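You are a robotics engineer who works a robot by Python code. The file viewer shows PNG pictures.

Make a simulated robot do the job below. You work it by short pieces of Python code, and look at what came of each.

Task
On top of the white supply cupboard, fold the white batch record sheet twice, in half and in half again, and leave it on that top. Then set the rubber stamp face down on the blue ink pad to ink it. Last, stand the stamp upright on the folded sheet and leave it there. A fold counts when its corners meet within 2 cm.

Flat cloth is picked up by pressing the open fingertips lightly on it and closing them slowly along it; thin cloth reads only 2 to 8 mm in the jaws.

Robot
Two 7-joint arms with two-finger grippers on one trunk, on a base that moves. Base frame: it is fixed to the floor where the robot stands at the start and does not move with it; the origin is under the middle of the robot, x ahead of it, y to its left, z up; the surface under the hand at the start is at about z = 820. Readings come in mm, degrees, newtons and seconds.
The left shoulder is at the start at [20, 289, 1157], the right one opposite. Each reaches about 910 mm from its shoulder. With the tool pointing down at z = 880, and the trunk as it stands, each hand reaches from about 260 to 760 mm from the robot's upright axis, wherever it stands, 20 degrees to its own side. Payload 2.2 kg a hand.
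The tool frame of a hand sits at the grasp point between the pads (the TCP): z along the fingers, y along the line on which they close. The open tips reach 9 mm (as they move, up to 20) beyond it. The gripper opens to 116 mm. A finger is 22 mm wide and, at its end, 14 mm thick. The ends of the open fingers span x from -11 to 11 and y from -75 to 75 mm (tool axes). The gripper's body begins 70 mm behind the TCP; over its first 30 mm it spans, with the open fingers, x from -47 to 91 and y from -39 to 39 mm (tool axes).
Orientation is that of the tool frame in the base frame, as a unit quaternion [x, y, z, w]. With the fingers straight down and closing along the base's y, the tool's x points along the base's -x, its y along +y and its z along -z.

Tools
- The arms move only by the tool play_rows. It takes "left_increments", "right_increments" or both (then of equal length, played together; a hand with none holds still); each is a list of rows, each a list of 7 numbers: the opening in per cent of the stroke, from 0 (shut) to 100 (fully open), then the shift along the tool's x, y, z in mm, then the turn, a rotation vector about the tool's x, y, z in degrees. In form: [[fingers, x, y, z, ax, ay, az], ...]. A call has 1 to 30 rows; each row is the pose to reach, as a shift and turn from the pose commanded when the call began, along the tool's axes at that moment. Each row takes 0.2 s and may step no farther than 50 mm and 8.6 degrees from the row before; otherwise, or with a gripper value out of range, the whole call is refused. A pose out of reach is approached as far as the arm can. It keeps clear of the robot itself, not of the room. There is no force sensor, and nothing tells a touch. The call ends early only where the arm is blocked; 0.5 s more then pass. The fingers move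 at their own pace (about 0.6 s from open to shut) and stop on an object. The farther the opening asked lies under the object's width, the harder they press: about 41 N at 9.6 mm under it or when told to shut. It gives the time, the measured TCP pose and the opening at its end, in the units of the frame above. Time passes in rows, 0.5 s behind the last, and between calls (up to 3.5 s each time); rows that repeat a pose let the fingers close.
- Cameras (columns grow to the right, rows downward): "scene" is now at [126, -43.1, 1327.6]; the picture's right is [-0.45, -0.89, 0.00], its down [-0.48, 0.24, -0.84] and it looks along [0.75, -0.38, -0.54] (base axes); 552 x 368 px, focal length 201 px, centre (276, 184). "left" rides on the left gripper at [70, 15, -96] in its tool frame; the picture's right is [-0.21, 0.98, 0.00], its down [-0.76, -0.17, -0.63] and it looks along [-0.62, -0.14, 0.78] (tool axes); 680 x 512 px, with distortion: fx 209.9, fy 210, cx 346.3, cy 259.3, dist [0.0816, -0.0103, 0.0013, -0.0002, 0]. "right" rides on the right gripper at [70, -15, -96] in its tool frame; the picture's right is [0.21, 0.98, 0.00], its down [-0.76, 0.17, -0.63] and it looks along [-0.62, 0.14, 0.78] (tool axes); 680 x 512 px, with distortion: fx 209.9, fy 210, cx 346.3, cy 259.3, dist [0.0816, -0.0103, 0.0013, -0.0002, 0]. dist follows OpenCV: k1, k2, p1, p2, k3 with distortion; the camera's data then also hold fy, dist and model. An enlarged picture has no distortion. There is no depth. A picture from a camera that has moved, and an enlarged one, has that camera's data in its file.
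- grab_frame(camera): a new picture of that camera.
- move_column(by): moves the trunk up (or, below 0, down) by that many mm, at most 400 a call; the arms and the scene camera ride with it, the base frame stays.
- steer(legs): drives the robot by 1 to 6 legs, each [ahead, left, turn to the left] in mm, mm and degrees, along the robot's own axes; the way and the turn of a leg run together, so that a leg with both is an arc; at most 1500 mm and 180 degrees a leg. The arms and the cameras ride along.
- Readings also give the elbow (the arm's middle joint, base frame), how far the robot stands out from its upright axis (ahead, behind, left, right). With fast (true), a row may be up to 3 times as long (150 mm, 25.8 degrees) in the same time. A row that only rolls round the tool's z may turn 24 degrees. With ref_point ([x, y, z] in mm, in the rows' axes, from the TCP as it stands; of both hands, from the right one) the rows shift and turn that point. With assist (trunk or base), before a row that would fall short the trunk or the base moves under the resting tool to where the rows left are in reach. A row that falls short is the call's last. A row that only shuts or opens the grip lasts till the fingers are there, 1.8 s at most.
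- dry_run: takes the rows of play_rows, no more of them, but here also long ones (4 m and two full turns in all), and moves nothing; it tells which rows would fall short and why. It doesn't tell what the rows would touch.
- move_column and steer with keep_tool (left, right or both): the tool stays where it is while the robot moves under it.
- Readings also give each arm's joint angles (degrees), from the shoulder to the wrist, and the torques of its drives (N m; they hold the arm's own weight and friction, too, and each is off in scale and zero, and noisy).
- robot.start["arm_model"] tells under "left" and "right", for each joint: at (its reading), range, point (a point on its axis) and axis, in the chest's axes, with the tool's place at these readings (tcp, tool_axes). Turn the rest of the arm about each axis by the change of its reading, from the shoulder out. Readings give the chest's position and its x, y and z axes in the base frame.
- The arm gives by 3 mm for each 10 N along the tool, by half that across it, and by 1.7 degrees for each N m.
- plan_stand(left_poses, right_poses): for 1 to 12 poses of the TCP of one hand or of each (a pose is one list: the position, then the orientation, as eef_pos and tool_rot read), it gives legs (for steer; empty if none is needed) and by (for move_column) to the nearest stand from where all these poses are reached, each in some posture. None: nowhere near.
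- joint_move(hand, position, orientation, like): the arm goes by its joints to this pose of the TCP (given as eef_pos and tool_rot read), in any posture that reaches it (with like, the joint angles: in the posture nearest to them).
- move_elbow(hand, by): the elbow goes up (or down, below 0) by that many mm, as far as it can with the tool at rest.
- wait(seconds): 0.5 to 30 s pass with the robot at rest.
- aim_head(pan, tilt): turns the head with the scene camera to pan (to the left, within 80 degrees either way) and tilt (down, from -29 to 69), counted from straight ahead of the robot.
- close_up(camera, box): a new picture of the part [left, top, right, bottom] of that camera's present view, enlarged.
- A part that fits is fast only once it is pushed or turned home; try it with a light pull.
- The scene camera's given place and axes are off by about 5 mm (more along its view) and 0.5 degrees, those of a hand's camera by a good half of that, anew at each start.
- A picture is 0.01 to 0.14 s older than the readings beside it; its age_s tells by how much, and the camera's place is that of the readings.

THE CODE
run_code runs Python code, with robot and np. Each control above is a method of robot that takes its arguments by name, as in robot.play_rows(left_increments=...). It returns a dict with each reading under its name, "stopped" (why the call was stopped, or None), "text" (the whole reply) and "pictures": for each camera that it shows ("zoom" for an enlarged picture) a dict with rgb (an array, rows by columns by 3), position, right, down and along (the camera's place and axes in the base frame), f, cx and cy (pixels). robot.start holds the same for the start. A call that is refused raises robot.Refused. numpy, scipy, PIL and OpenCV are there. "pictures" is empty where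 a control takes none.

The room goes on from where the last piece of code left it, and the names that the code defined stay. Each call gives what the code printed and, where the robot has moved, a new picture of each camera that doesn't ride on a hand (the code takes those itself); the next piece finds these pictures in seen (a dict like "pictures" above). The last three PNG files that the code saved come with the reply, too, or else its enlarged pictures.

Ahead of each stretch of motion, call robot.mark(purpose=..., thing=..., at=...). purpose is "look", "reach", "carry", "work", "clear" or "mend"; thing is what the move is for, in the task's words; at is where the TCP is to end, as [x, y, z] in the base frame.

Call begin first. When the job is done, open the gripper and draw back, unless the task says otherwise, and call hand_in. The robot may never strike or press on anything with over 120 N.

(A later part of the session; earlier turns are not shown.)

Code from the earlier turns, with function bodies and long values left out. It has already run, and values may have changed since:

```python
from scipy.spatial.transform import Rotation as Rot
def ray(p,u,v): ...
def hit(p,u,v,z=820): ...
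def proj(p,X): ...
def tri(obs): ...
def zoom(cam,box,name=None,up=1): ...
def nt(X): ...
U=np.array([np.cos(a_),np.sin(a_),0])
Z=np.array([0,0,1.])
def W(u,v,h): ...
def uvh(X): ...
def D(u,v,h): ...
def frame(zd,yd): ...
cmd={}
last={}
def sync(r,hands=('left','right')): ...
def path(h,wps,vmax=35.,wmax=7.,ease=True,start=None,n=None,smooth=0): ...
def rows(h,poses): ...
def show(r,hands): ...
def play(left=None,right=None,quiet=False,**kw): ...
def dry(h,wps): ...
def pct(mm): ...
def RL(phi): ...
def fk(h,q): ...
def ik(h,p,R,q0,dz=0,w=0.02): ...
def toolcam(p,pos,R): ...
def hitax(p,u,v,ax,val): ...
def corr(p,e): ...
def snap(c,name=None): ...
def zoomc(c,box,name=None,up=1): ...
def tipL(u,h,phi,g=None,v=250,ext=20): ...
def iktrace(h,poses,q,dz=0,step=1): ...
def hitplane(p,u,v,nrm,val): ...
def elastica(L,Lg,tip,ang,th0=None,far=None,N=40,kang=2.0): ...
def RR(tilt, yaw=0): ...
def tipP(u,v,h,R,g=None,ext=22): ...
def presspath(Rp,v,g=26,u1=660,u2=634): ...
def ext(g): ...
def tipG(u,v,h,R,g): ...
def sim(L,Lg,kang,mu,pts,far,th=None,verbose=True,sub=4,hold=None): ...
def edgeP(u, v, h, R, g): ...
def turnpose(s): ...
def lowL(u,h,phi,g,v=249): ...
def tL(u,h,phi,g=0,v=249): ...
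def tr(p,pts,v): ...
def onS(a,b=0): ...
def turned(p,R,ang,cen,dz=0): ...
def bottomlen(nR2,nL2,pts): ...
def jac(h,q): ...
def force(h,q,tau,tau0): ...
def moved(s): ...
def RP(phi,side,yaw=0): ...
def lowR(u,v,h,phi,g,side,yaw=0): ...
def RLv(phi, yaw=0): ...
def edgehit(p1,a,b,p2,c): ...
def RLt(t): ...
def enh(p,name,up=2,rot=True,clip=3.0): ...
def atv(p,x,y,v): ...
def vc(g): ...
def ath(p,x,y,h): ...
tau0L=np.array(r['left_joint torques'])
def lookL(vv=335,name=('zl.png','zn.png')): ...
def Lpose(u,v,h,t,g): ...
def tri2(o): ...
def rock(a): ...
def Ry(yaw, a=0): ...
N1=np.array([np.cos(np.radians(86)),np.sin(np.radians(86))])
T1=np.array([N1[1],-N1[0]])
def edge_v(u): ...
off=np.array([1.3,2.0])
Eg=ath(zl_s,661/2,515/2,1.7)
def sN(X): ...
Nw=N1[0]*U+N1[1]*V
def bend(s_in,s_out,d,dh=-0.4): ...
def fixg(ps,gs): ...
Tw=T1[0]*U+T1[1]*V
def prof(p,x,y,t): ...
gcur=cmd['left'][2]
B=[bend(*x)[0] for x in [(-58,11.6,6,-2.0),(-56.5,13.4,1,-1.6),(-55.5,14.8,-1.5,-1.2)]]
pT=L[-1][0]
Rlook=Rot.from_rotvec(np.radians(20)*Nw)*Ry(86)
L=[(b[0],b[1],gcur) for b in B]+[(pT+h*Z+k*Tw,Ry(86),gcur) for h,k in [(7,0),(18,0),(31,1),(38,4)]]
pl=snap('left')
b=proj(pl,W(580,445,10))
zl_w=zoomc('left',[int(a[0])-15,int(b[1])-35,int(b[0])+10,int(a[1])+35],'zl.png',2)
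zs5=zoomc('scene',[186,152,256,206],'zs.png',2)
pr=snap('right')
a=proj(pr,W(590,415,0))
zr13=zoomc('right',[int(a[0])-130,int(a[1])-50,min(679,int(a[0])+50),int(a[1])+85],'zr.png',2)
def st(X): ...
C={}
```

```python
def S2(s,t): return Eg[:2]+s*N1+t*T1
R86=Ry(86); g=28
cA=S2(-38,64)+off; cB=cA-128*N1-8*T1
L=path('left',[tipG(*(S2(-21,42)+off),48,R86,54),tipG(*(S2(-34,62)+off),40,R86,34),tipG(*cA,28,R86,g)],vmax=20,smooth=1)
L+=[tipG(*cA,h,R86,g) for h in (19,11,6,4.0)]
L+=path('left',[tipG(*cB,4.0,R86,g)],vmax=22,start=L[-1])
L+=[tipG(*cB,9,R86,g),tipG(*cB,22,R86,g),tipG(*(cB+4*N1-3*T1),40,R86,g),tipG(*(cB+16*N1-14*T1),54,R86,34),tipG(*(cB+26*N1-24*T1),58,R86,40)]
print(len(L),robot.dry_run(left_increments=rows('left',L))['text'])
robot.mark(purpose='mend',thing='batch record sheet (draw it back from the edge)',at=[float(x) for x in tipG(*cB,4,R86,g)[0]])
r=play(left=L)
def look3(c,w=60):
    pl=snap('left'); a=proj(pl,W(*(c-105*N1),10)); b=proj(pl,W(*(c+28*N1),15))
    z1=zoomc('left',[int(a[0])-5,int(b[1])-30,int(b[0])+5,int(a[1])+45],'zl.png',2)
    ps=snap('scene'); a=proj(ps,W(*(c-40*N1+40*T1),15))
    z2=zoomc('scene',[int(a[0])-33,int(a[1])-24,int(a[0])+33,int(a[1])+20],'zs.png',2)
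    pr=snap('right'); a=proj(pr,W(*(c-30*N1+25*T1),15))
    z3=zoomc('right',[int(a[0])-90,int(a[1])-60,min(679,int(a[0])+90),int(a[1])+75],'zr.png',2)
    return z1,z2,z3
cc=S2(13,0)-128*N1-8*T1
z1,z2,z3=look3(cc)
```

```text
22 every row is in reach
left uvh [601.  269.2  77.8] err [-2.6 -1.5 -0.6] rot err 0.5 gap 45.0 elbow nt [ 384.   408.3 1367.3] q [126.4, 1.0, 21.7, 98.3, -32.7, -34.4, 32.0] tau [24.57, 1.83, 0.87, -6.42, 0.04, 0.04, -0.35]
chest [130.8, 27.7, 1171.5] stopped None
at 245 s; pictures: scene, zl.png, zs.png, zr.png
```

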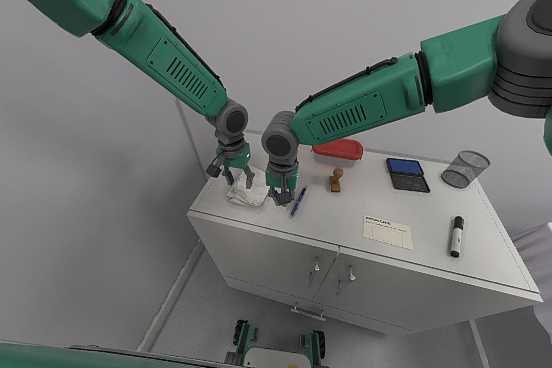

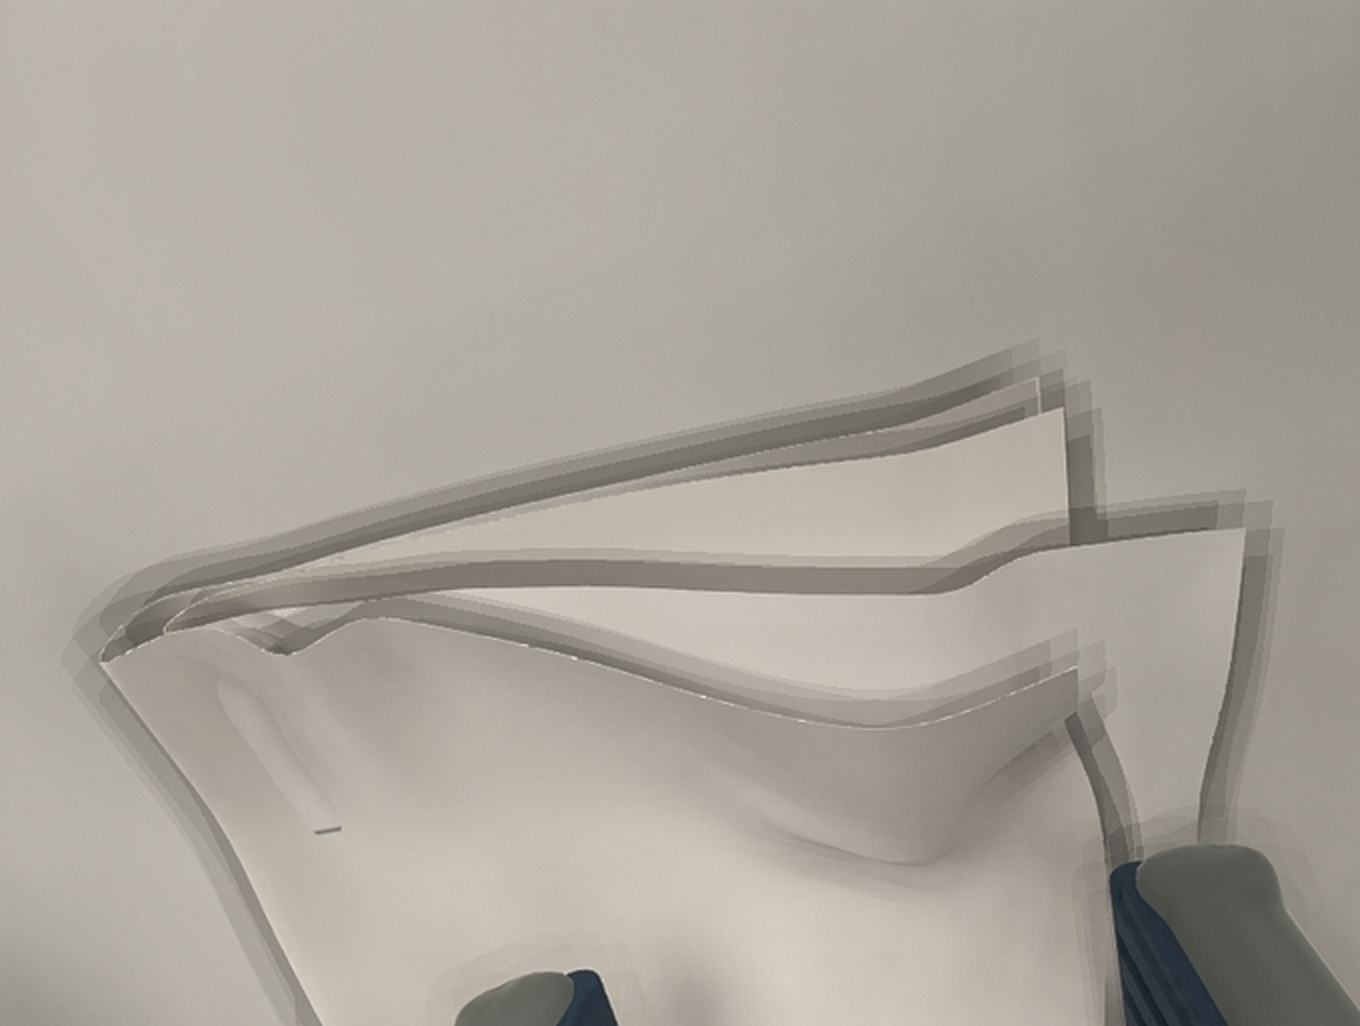

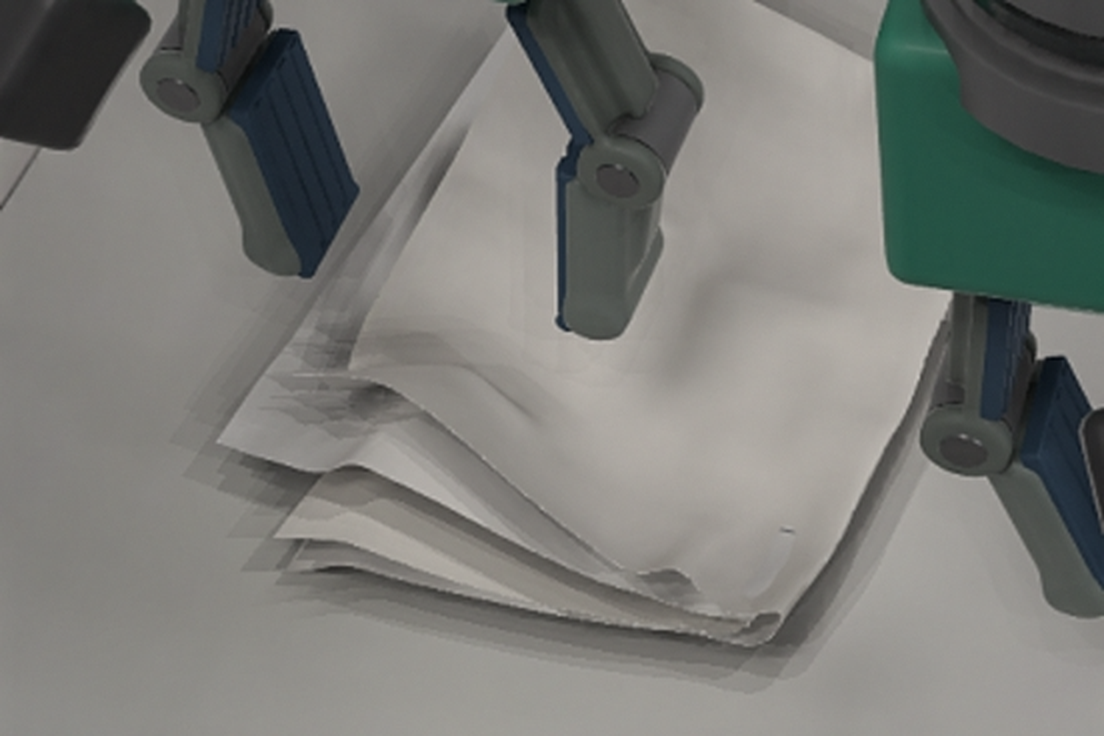

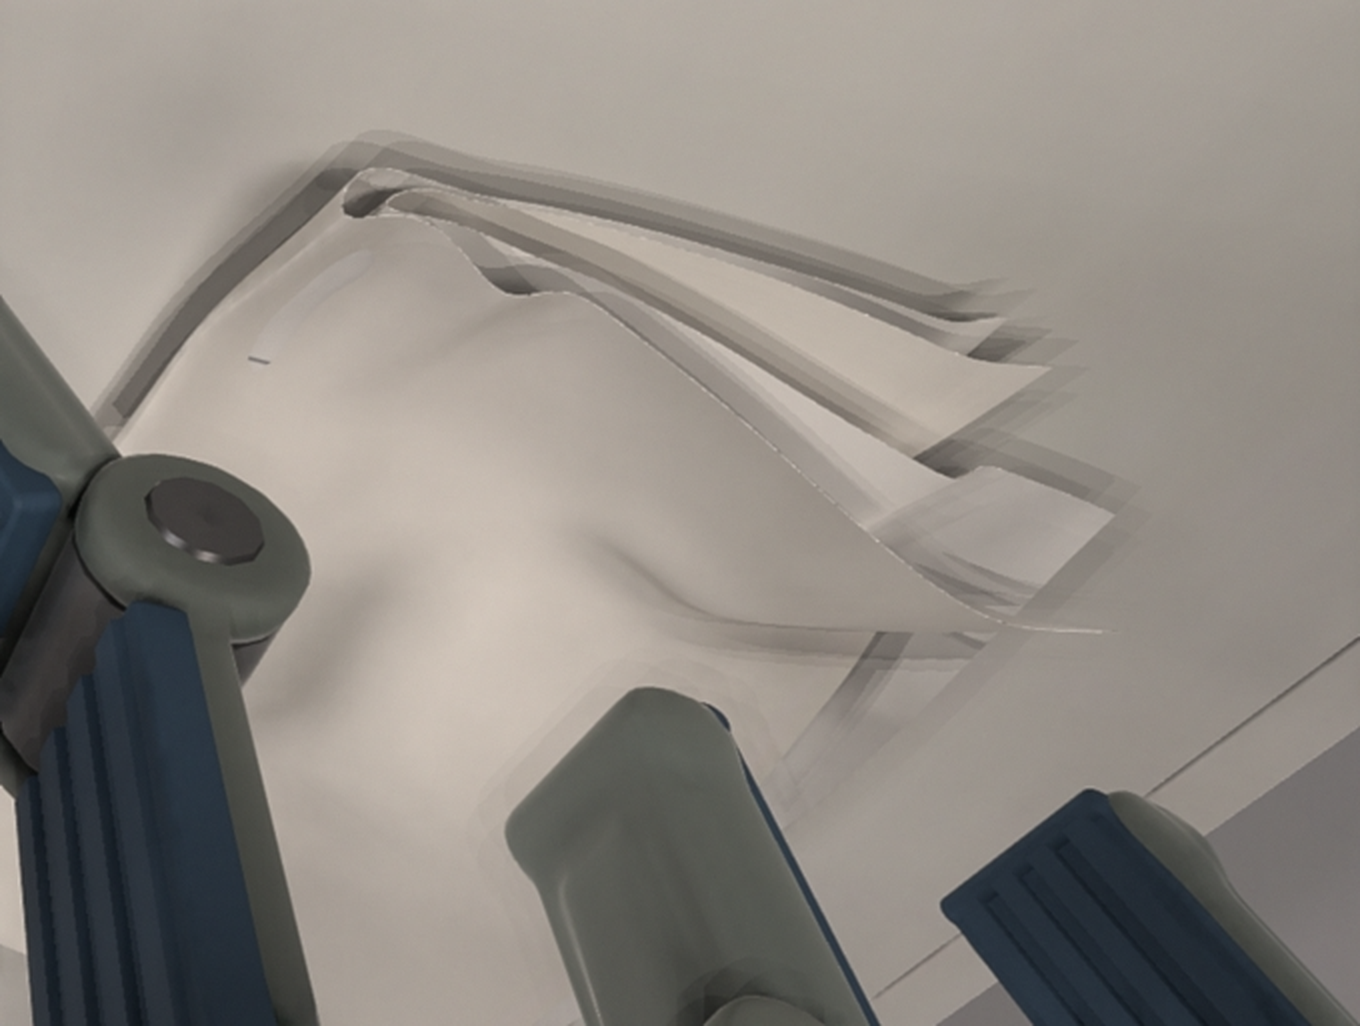

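```python
def meas(zz,d):
    out={}
    for n,o in d.items():
        X,e_=tri([(p,q[0]/2,q[1]/2) for p,q in zip(zz,o) if q is not None]); out[n]=X
    O=out['L1']
    for n,X in out.items():
        dX=X-O; print(n,uvh(X),'rel s,t,h',np.round([dX@Nw,dX@Tw,dX[2]],1),'d %.1f'%np.linalg.norm(dX))
    ks=[k for k in ('L1','L2','L3','L4') if k in out]
    print({a+b:round(float(np.linalg.norm(out[a]-out[b])),1) for i,a in enumerate(ks) for b in ks[i+1:]})
    return out
M=meas((z1,z2,z3),dict(L1=[(1037,379),(293,569),(1003,314)],L2=[(1064,407),(273,539),(1051,366)],L3=[(1246,527),(217,441),(1114,516)],L4=[(1078,669),(282,376),(1116,632)],
  L4apex=[(880,728),(372,380),(990,618)],pleat=[(281,654),(682,570),(515,293)],valley=[(385,618),(635,575),(572,292)],val0=[(205,629),None,(405,215)],nose=[(102,660),(778,618),(348,213)],inner=[(166,630),None,(388,203)],L3cvx=[(945,592),(355,464),None],L3kink=[(1020,555),(320,472),(990,466)],dimple=[(1066,722),(350,368),None]))
```

```text
L1 [566.8 298.6   1.1] rel s,t,h [0. 0. 0.] d 0.0
L2 [568.  300.8   9.1] rel s,t,h [2.2 1.  8. ] d 8.4
L3 [581.8 315.2  17.7] rel s,t,h [17.6 13.8 16.5] d 27.8
L4 [581.1 296.5  42.1] rel s,t,h [-1.1 14.3 41. ] d 43.5
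L4apex [580.5 278.7  44.9] rel s,t,h [-18.9  15.   43.8] d 50.0
pleat [564.4 220.7  24.9] rel s,t,h [-77.9   3.   23.8] d 81.5
valley [565.4 230.2  19.8] rel s,t,h [-68.3   3.3  18.7] d 70.9
val0 [562.3 210.5  16.8] rel s,t,h [-88.2   1.6  15.7] d 89.6
nose [560.6 201.5  21.3] rel s,t,h [-97.3   0.5  20.2] d 99.3
inner [560.9 207.3  18.1] rel s,t,h [-91.5   0.4  17. ] d 93.1
L3cvx [578.2 285.8  21.5] rel s,t,h [-12.   12.2  20.4] d 26.6
L3kink [577.6 293.4  18.8] rel s,t,h [-4.4 11.1 17.7] d 21.4
dimple [594.4 293.3  26.1] rel s,t,h [-3.3 27.9 25. ] d 37.6
{'L1L2': 8.4, 'L1L3': 27.8, 'L1L4': 43.5, 'L2L3': 21.7, 'L2L4': 35.7, 'L3L4': 30.8}
at 245 s; pictures: none, as the robot has not moved
```

```python
O=uvh(M['L1'])[:2]
def K(s,t): return O+s*N1+t*T1+off
g=15; Rc=Ry(86,6)
L=path('left',[tipG(*K(0,27),56,Ry(86,3),g),tipG(*K(2.5,25),47,Rc,g)],vmax=18,smooth=1)
L+=[tipG(*K(2.5,t),h,Rc,g) for t,h in [(24,39),(22.5,30),(21,21),(20,13),(20,7),(20,3.6)]]
print(len(L),robot.dry_run(left_increments=rows('left',L))['text'])
robot.mark(purpose='mend',thing='batch record sheet (tuck up the inner corner that sticks out)',at=[float(x) for x in L[-1][0]])
r=play(left=L)
print('FL',force('left',np.array(r['left_joint angles']),r['left_joint torques'],tau0L))
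z1=zoomc('left',[290,185,400,255],'zl.png',2)
z2=zoomc('scene',[216,180,266,213],'zs.png',2)
z3=zoomc('right',[450,205,590,310],'zr.png',2)
```

```text
10 every row is in reach
left uvh [587.2 304.7  25.5] err [-1.2  1.   2.9] rot err 0.3 gap 15.8 elbow nt [ 394.   455.5 1330.4] q [120.5, 7.7, 19.1, 100.2, -34.1, -26.7, 26.6] tau [21.39, -0.98, 1.51, -3.87, 0.33, 0.72, -0.32]
chest [129.6, 29.6, 1170.9] stopped None
FL [-4.1 -2.2  4.9]
at 247 s; pictures: scene, zl.png, zs.png, zr.png
```

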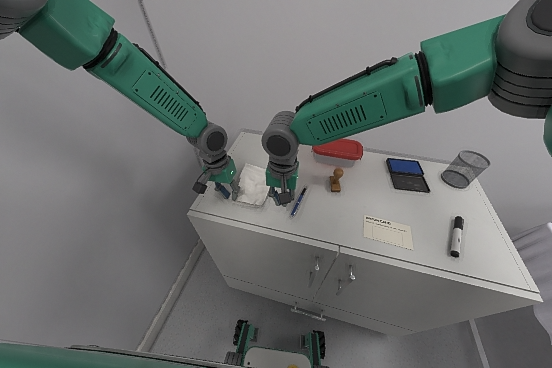

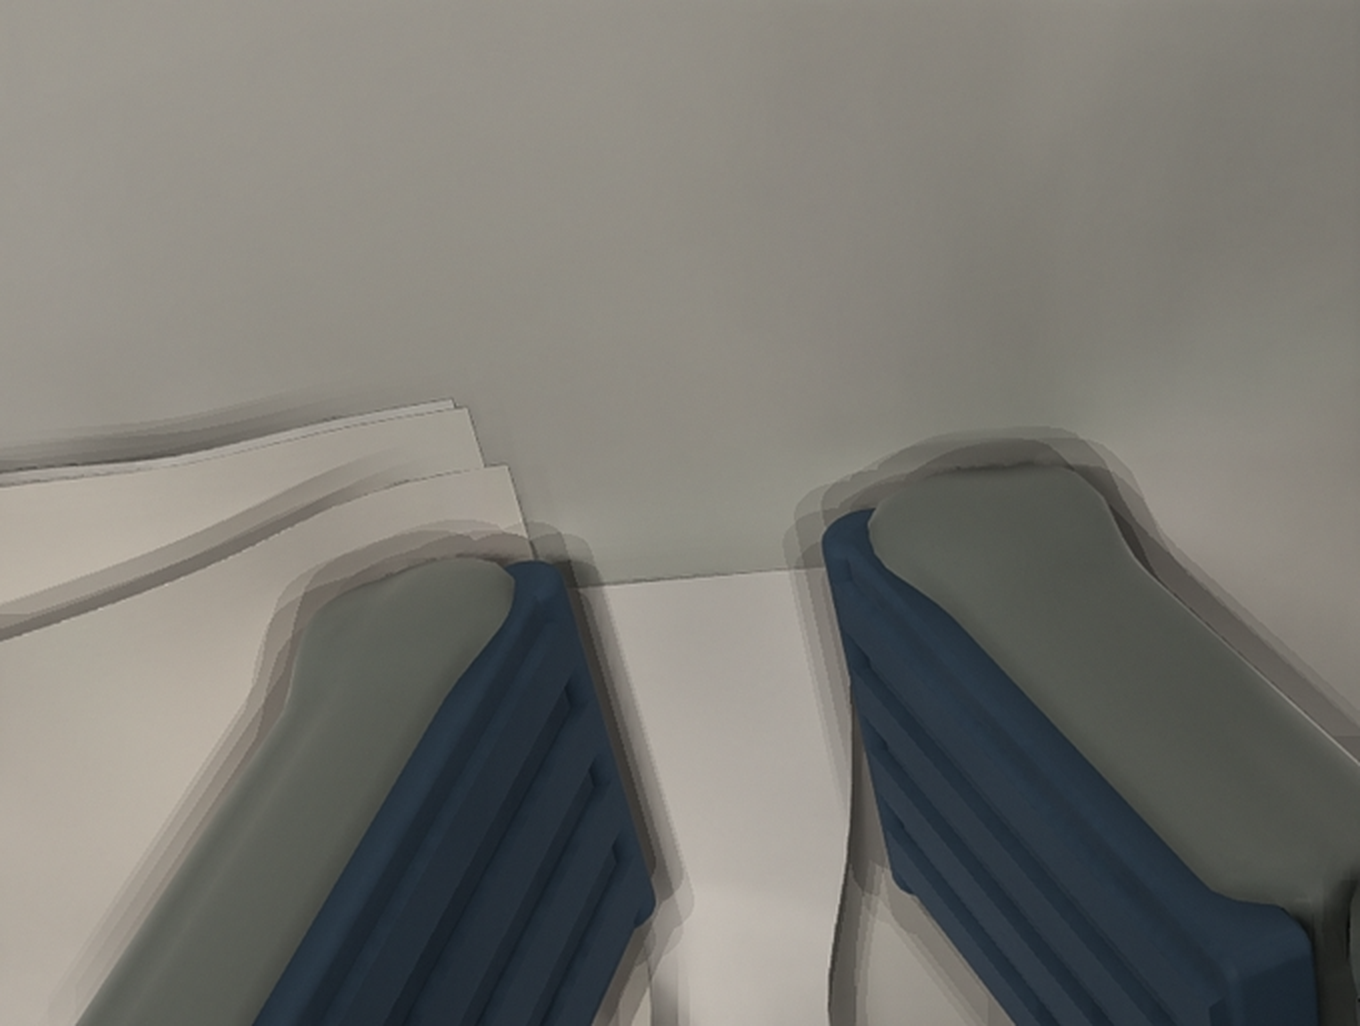

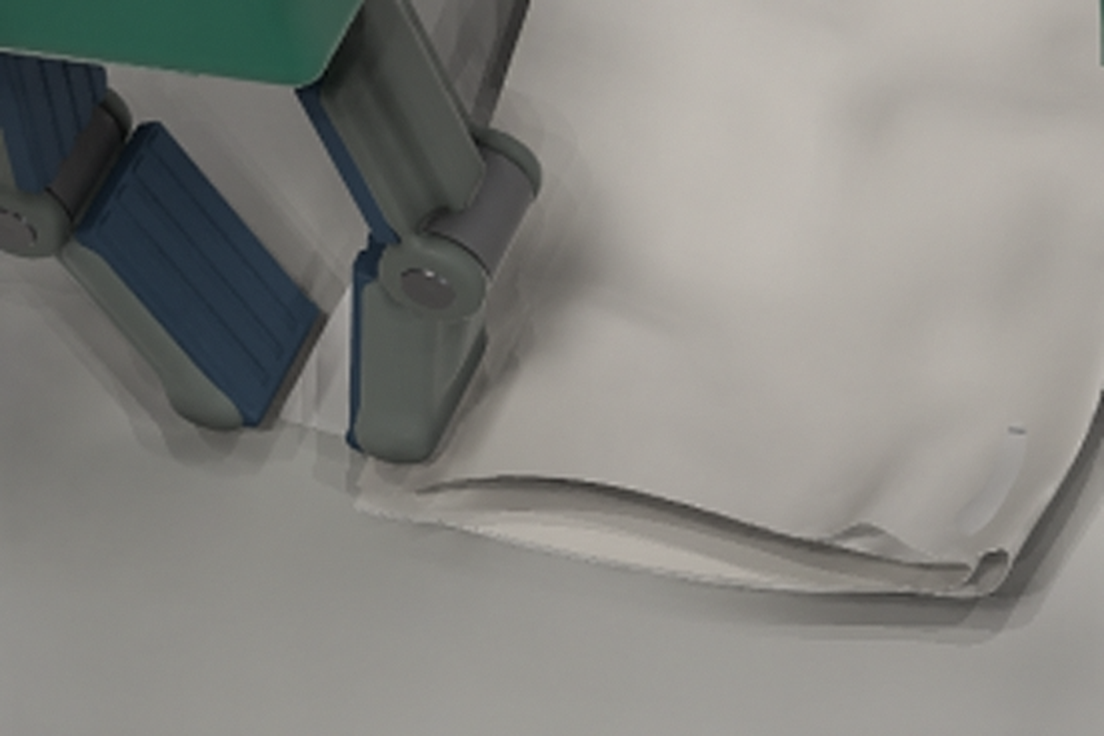

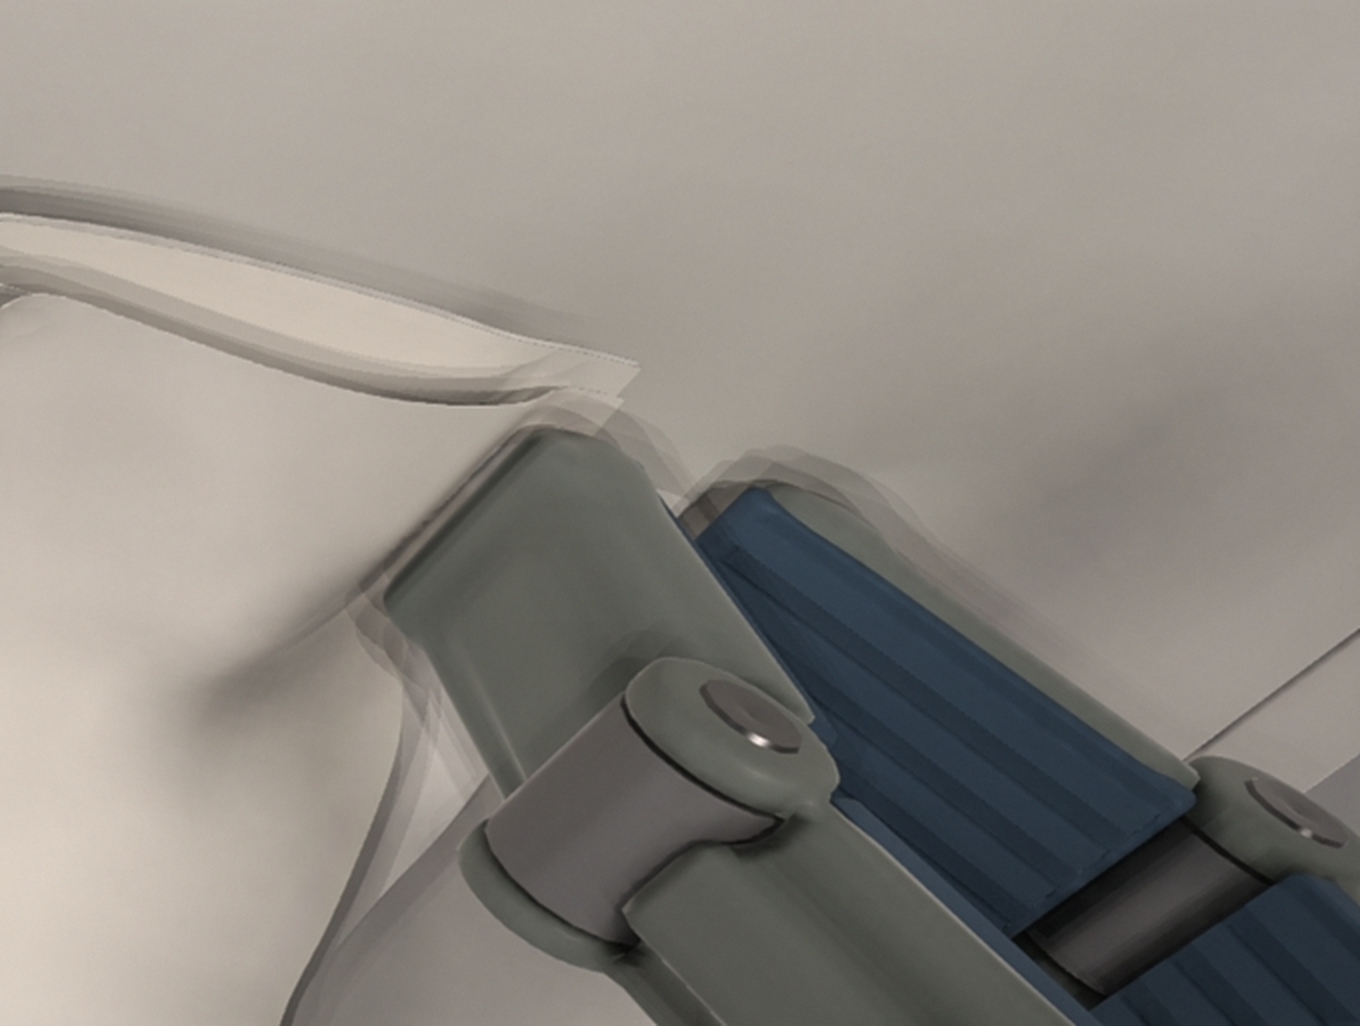

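```python
def crush(g_,h=3.6): return tipG(*K(2.5-(15-g_)*1.16/2,20),h,Rc,g_)
L=[crush(11.5),crush(8)]
r=play(left=L)
print('FL',force('left',np.array(r['left_joint angles']),r['left_joint torques'],tau0L))
z1=zoomc('left',[290,185,400,255],'zl.png',2)
z2=zoomc('scene',[216,180,266,213],'zs.png',2)
```

```text
left uvh [586.5 300.6  23.6] err [-1.6  1.1  1.9] rot err 0.4 gap 8.2 elbow nt [ 394.5  452.1 1332.8] q [120.4, 7.4, 19.4, 100.1, -33.9, -26.5, 26.8] tau [20.98, -0.9, 0.93, -3.58, 0.15, 0.87, -0.28]
chest [129.5, 29.9, 1170.8] stopped None
FL [-5.  -2.7  7.1]
at 248 s; pictures: scene, zl.png, zs.png
```

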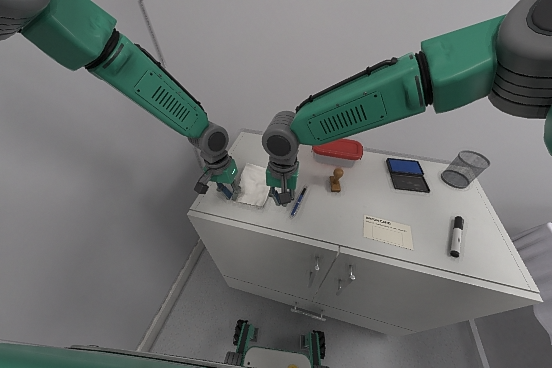

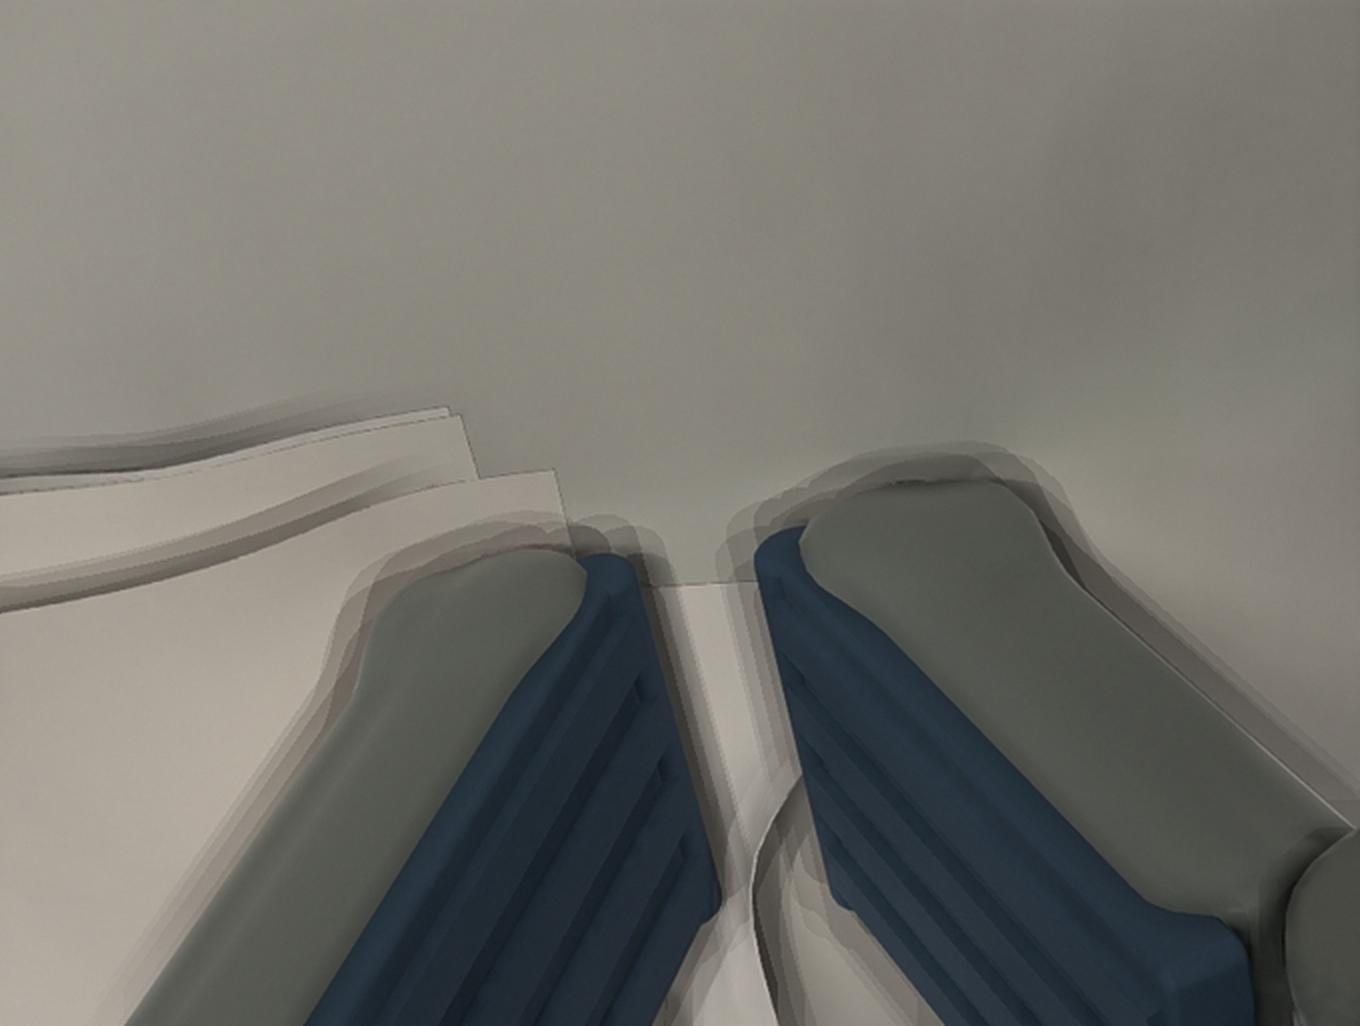

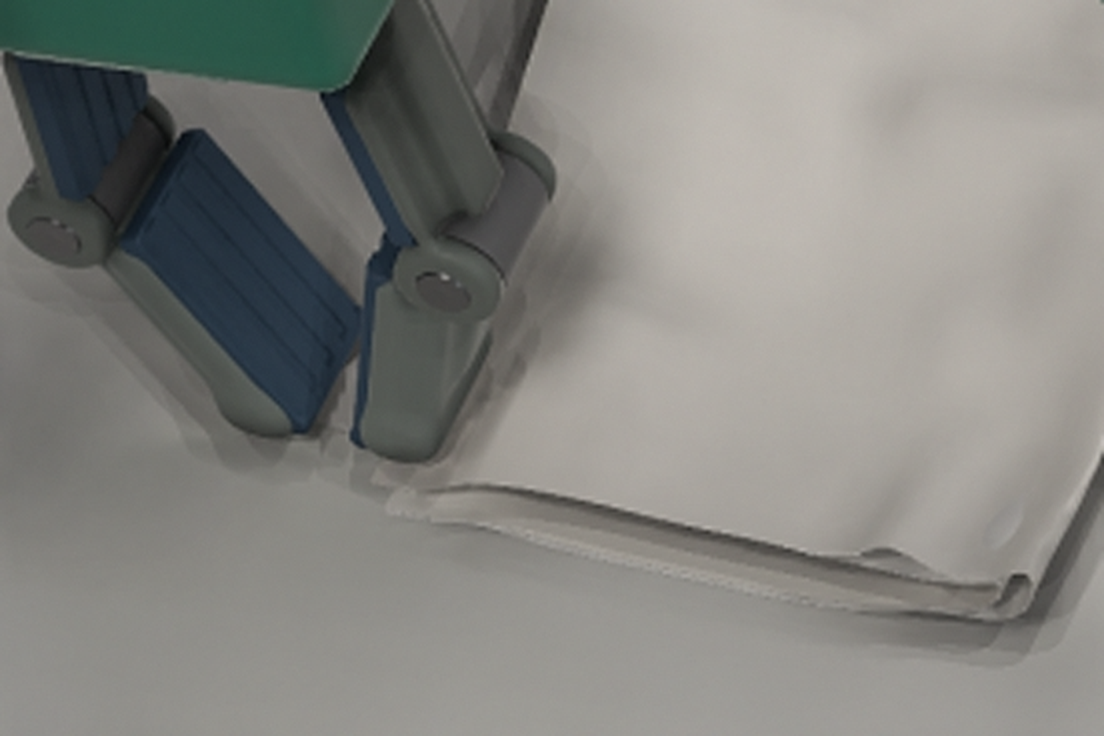

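```python
def gp(g_): return max(1.16*g_-1.5,0)
def lobe(g_,side): return np.array([0,side*(gp(g_)/2+5.5),ext(g_)-4])
Po=cmd['left'][0]+cmd['left'][1].apply(lobe(8,1))
def byouter(g_,delta,dh=0):
    a=np.degrees(np.arcsin(delta/(gp(g_)+11))); R=Ry(86,a)
    return (Po+dh*Z-R.apply(lobe(g_,1)),R,g_)
L=[byouter(8,4,.4),byouter(8,5.6,.7),byouter(11.7,6.3,.7),byouter(15.4,6.5,.7),byouter(19,6.5,.7),byouter(19,4.2,.4),byouter(19,2.2,0)]
print(robot.dry_run(left_increments=rows('left',L))['text'])
r=play(left=L)
print('FL',force('left',np.array(r['left_joint angles']),r['left_joint torques'],tau0L))
z1=zoomc('left',[290,185,400,255],'zl.png',2)
z2=zoomc('scene',[216,180,266,213],'zs.png',2)
```

```text
every row is in reach
left uvh [587.5 290.9  23.2] err [-0.2 -1.8  0. ] rot err 0.5 gap 20.8 elbow nt [ 398.3  441.8 1329.4] q [120.7, 5.6, 19.9, 100.1, -35.9, -27.3, 30.4] tau [21.39, 0.65, 0.17, -4.04, 0.04, -0.07, -0.44]
chest [130.1, 28.5, 1168.8] stopped None
FL [-2.8 -6.1  3. ]
at 250 s; pictures: scene, zl.png, zs.png
```

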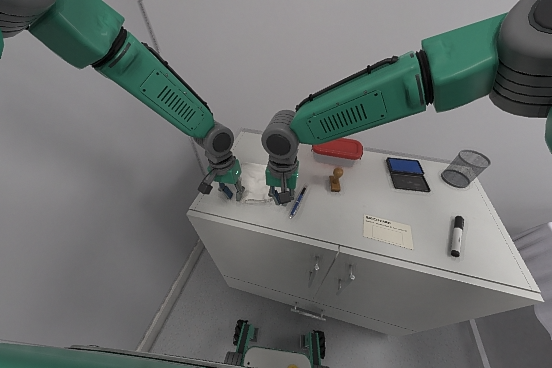

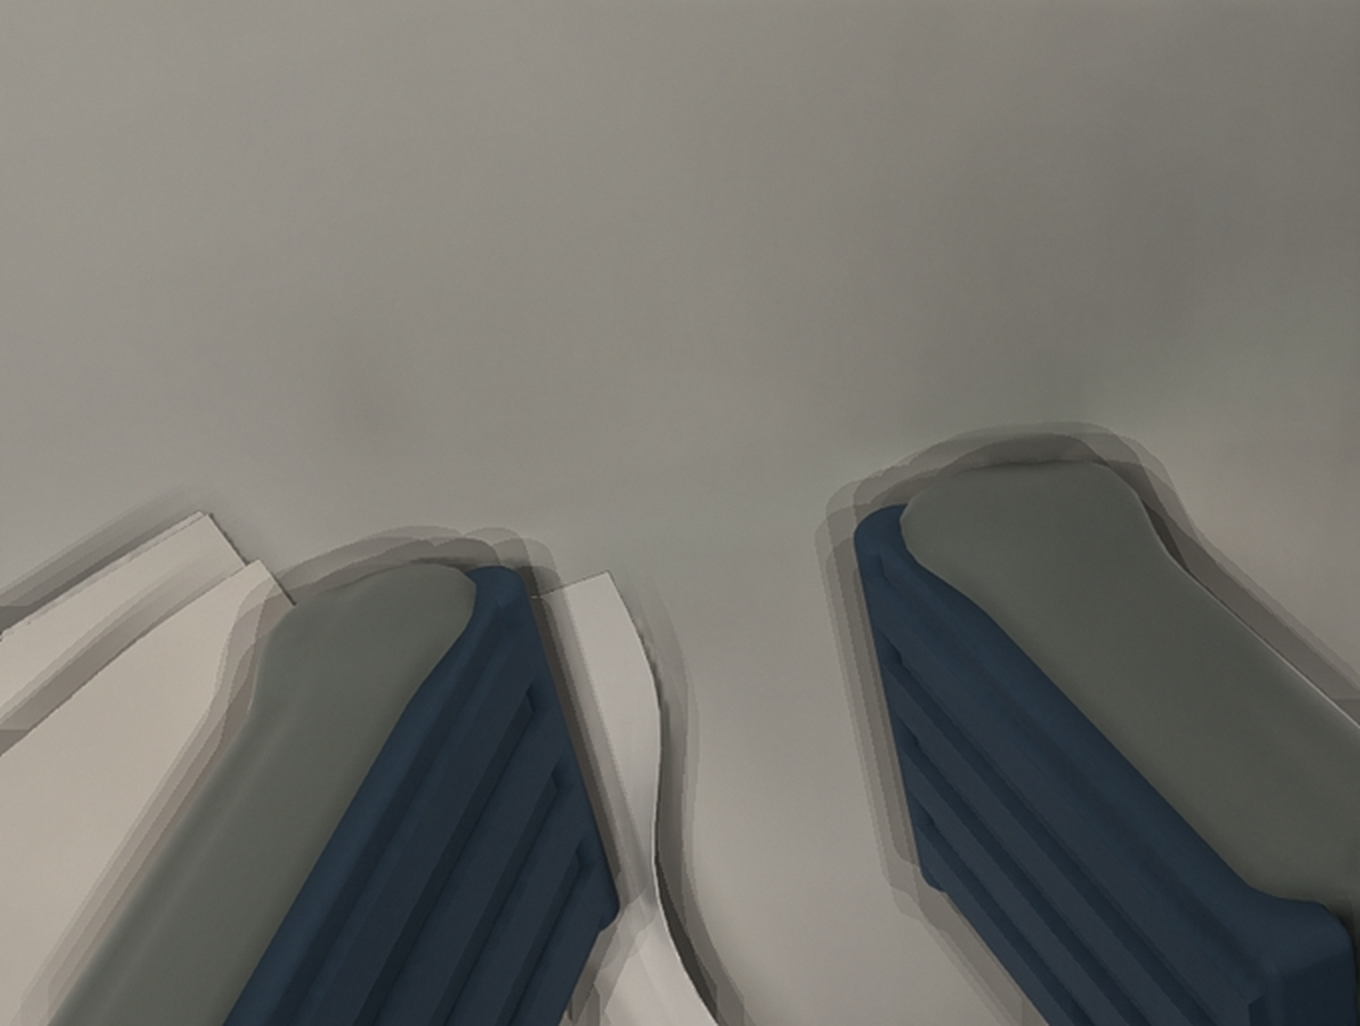

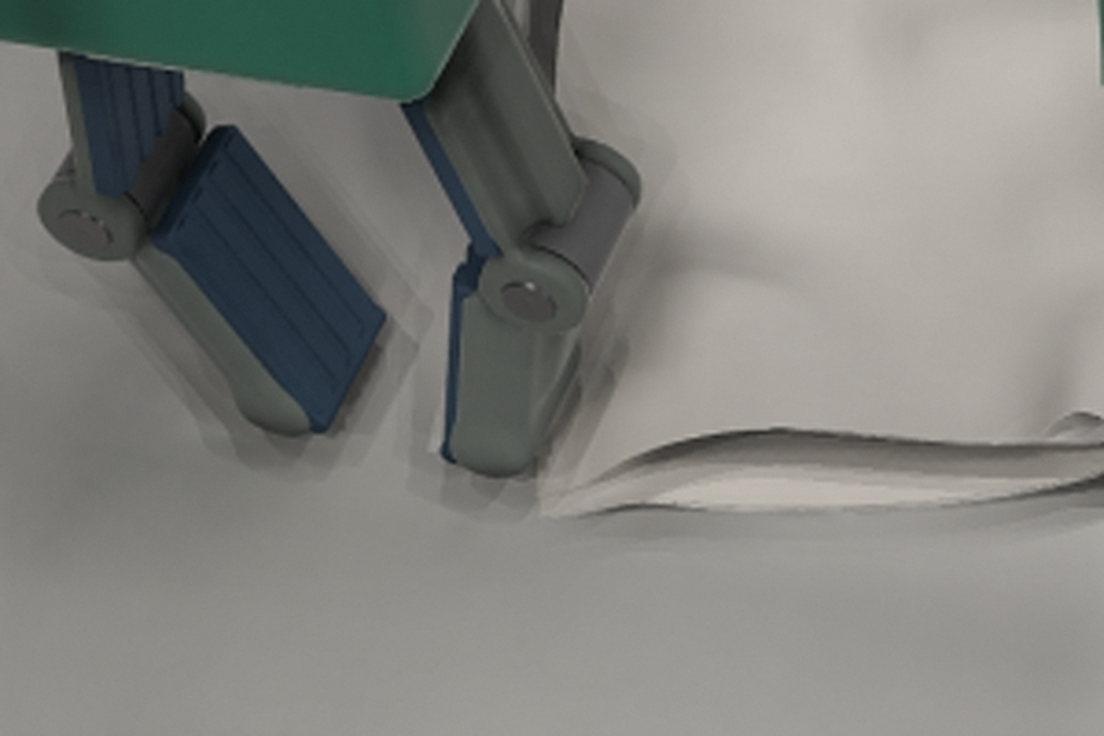

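```python
pl=snap('left','l.png'); pr=snap('right','r.png')
ps=zoomc('scene',[120,60,520,330],'s.png',1)
r=last['r']; show(r,['left','right'])
print(ps['position'],ps['along'])
```

```text
left uvh [587.5 290.9  23.2] err [-0.2 -1.8  0. ] rot err 0.5 gap 20.8 elbow nt [ 398.3  441.8 1329.4] q [120.7, 5.6, 19.9, 100.1, -35.9, -27.3, 30.4] tau [21.39, 0.65, 0.17, -4.04, 0.04, -0.07, -0.44]
right uvh [560.1 134.7  70.9] err [ 0.1 -0.3 -1.6] rot err 0.3 gap 3.4 elbow nt [ 503.  -112.5 1273.7] q [109.3, -2.3, 55.0, 89.8, -67.1, -56.6, 83.5] tau [21.67, 2.86, 7.74, -3.54, 0.01, 0.15, 0.07]
chest [130.1, 28.5, 1168.8] stopped None
[ 241.     1.2 1321.7] [ 0.7 -0.1 -0.7]
at 250 s; pictures: l.png, r.png, s.png
```

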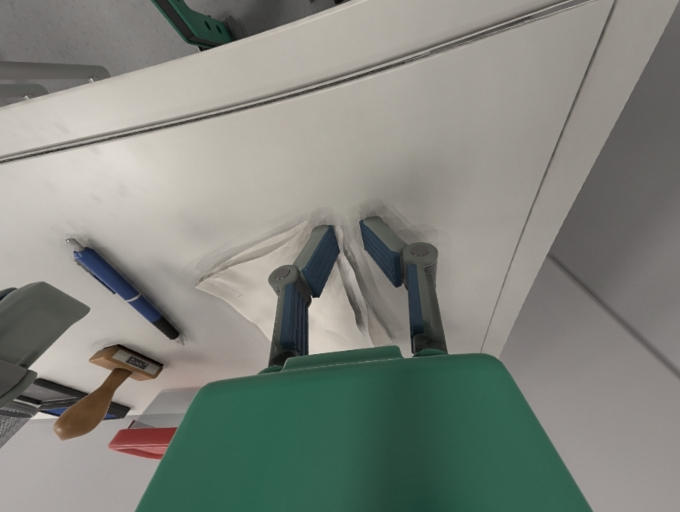

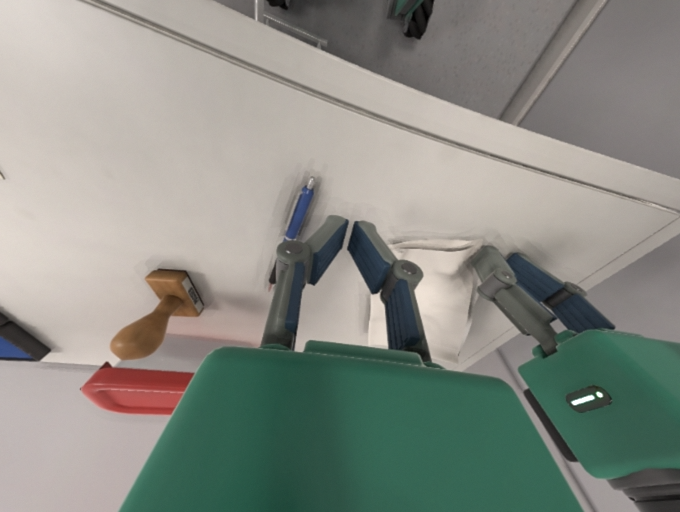

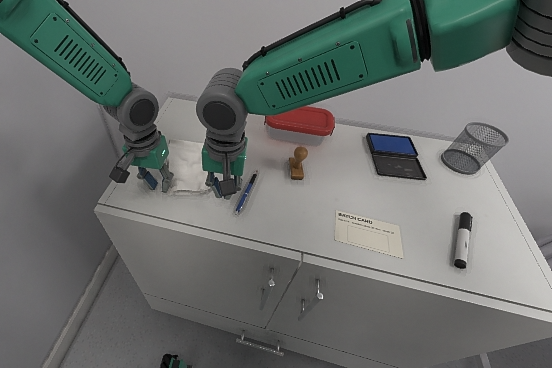

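```python
z1=zoomc('left',[260,180,420,320],'zl.png',2)
z2=zoomc('scene',[135,135,235,205],'zs.png',2)
z3=zoomc('right',[380,200,560,340],'zr.png',2)
```

```text
at 250 s; pictures: zl.png, zs.png, zr.png
```

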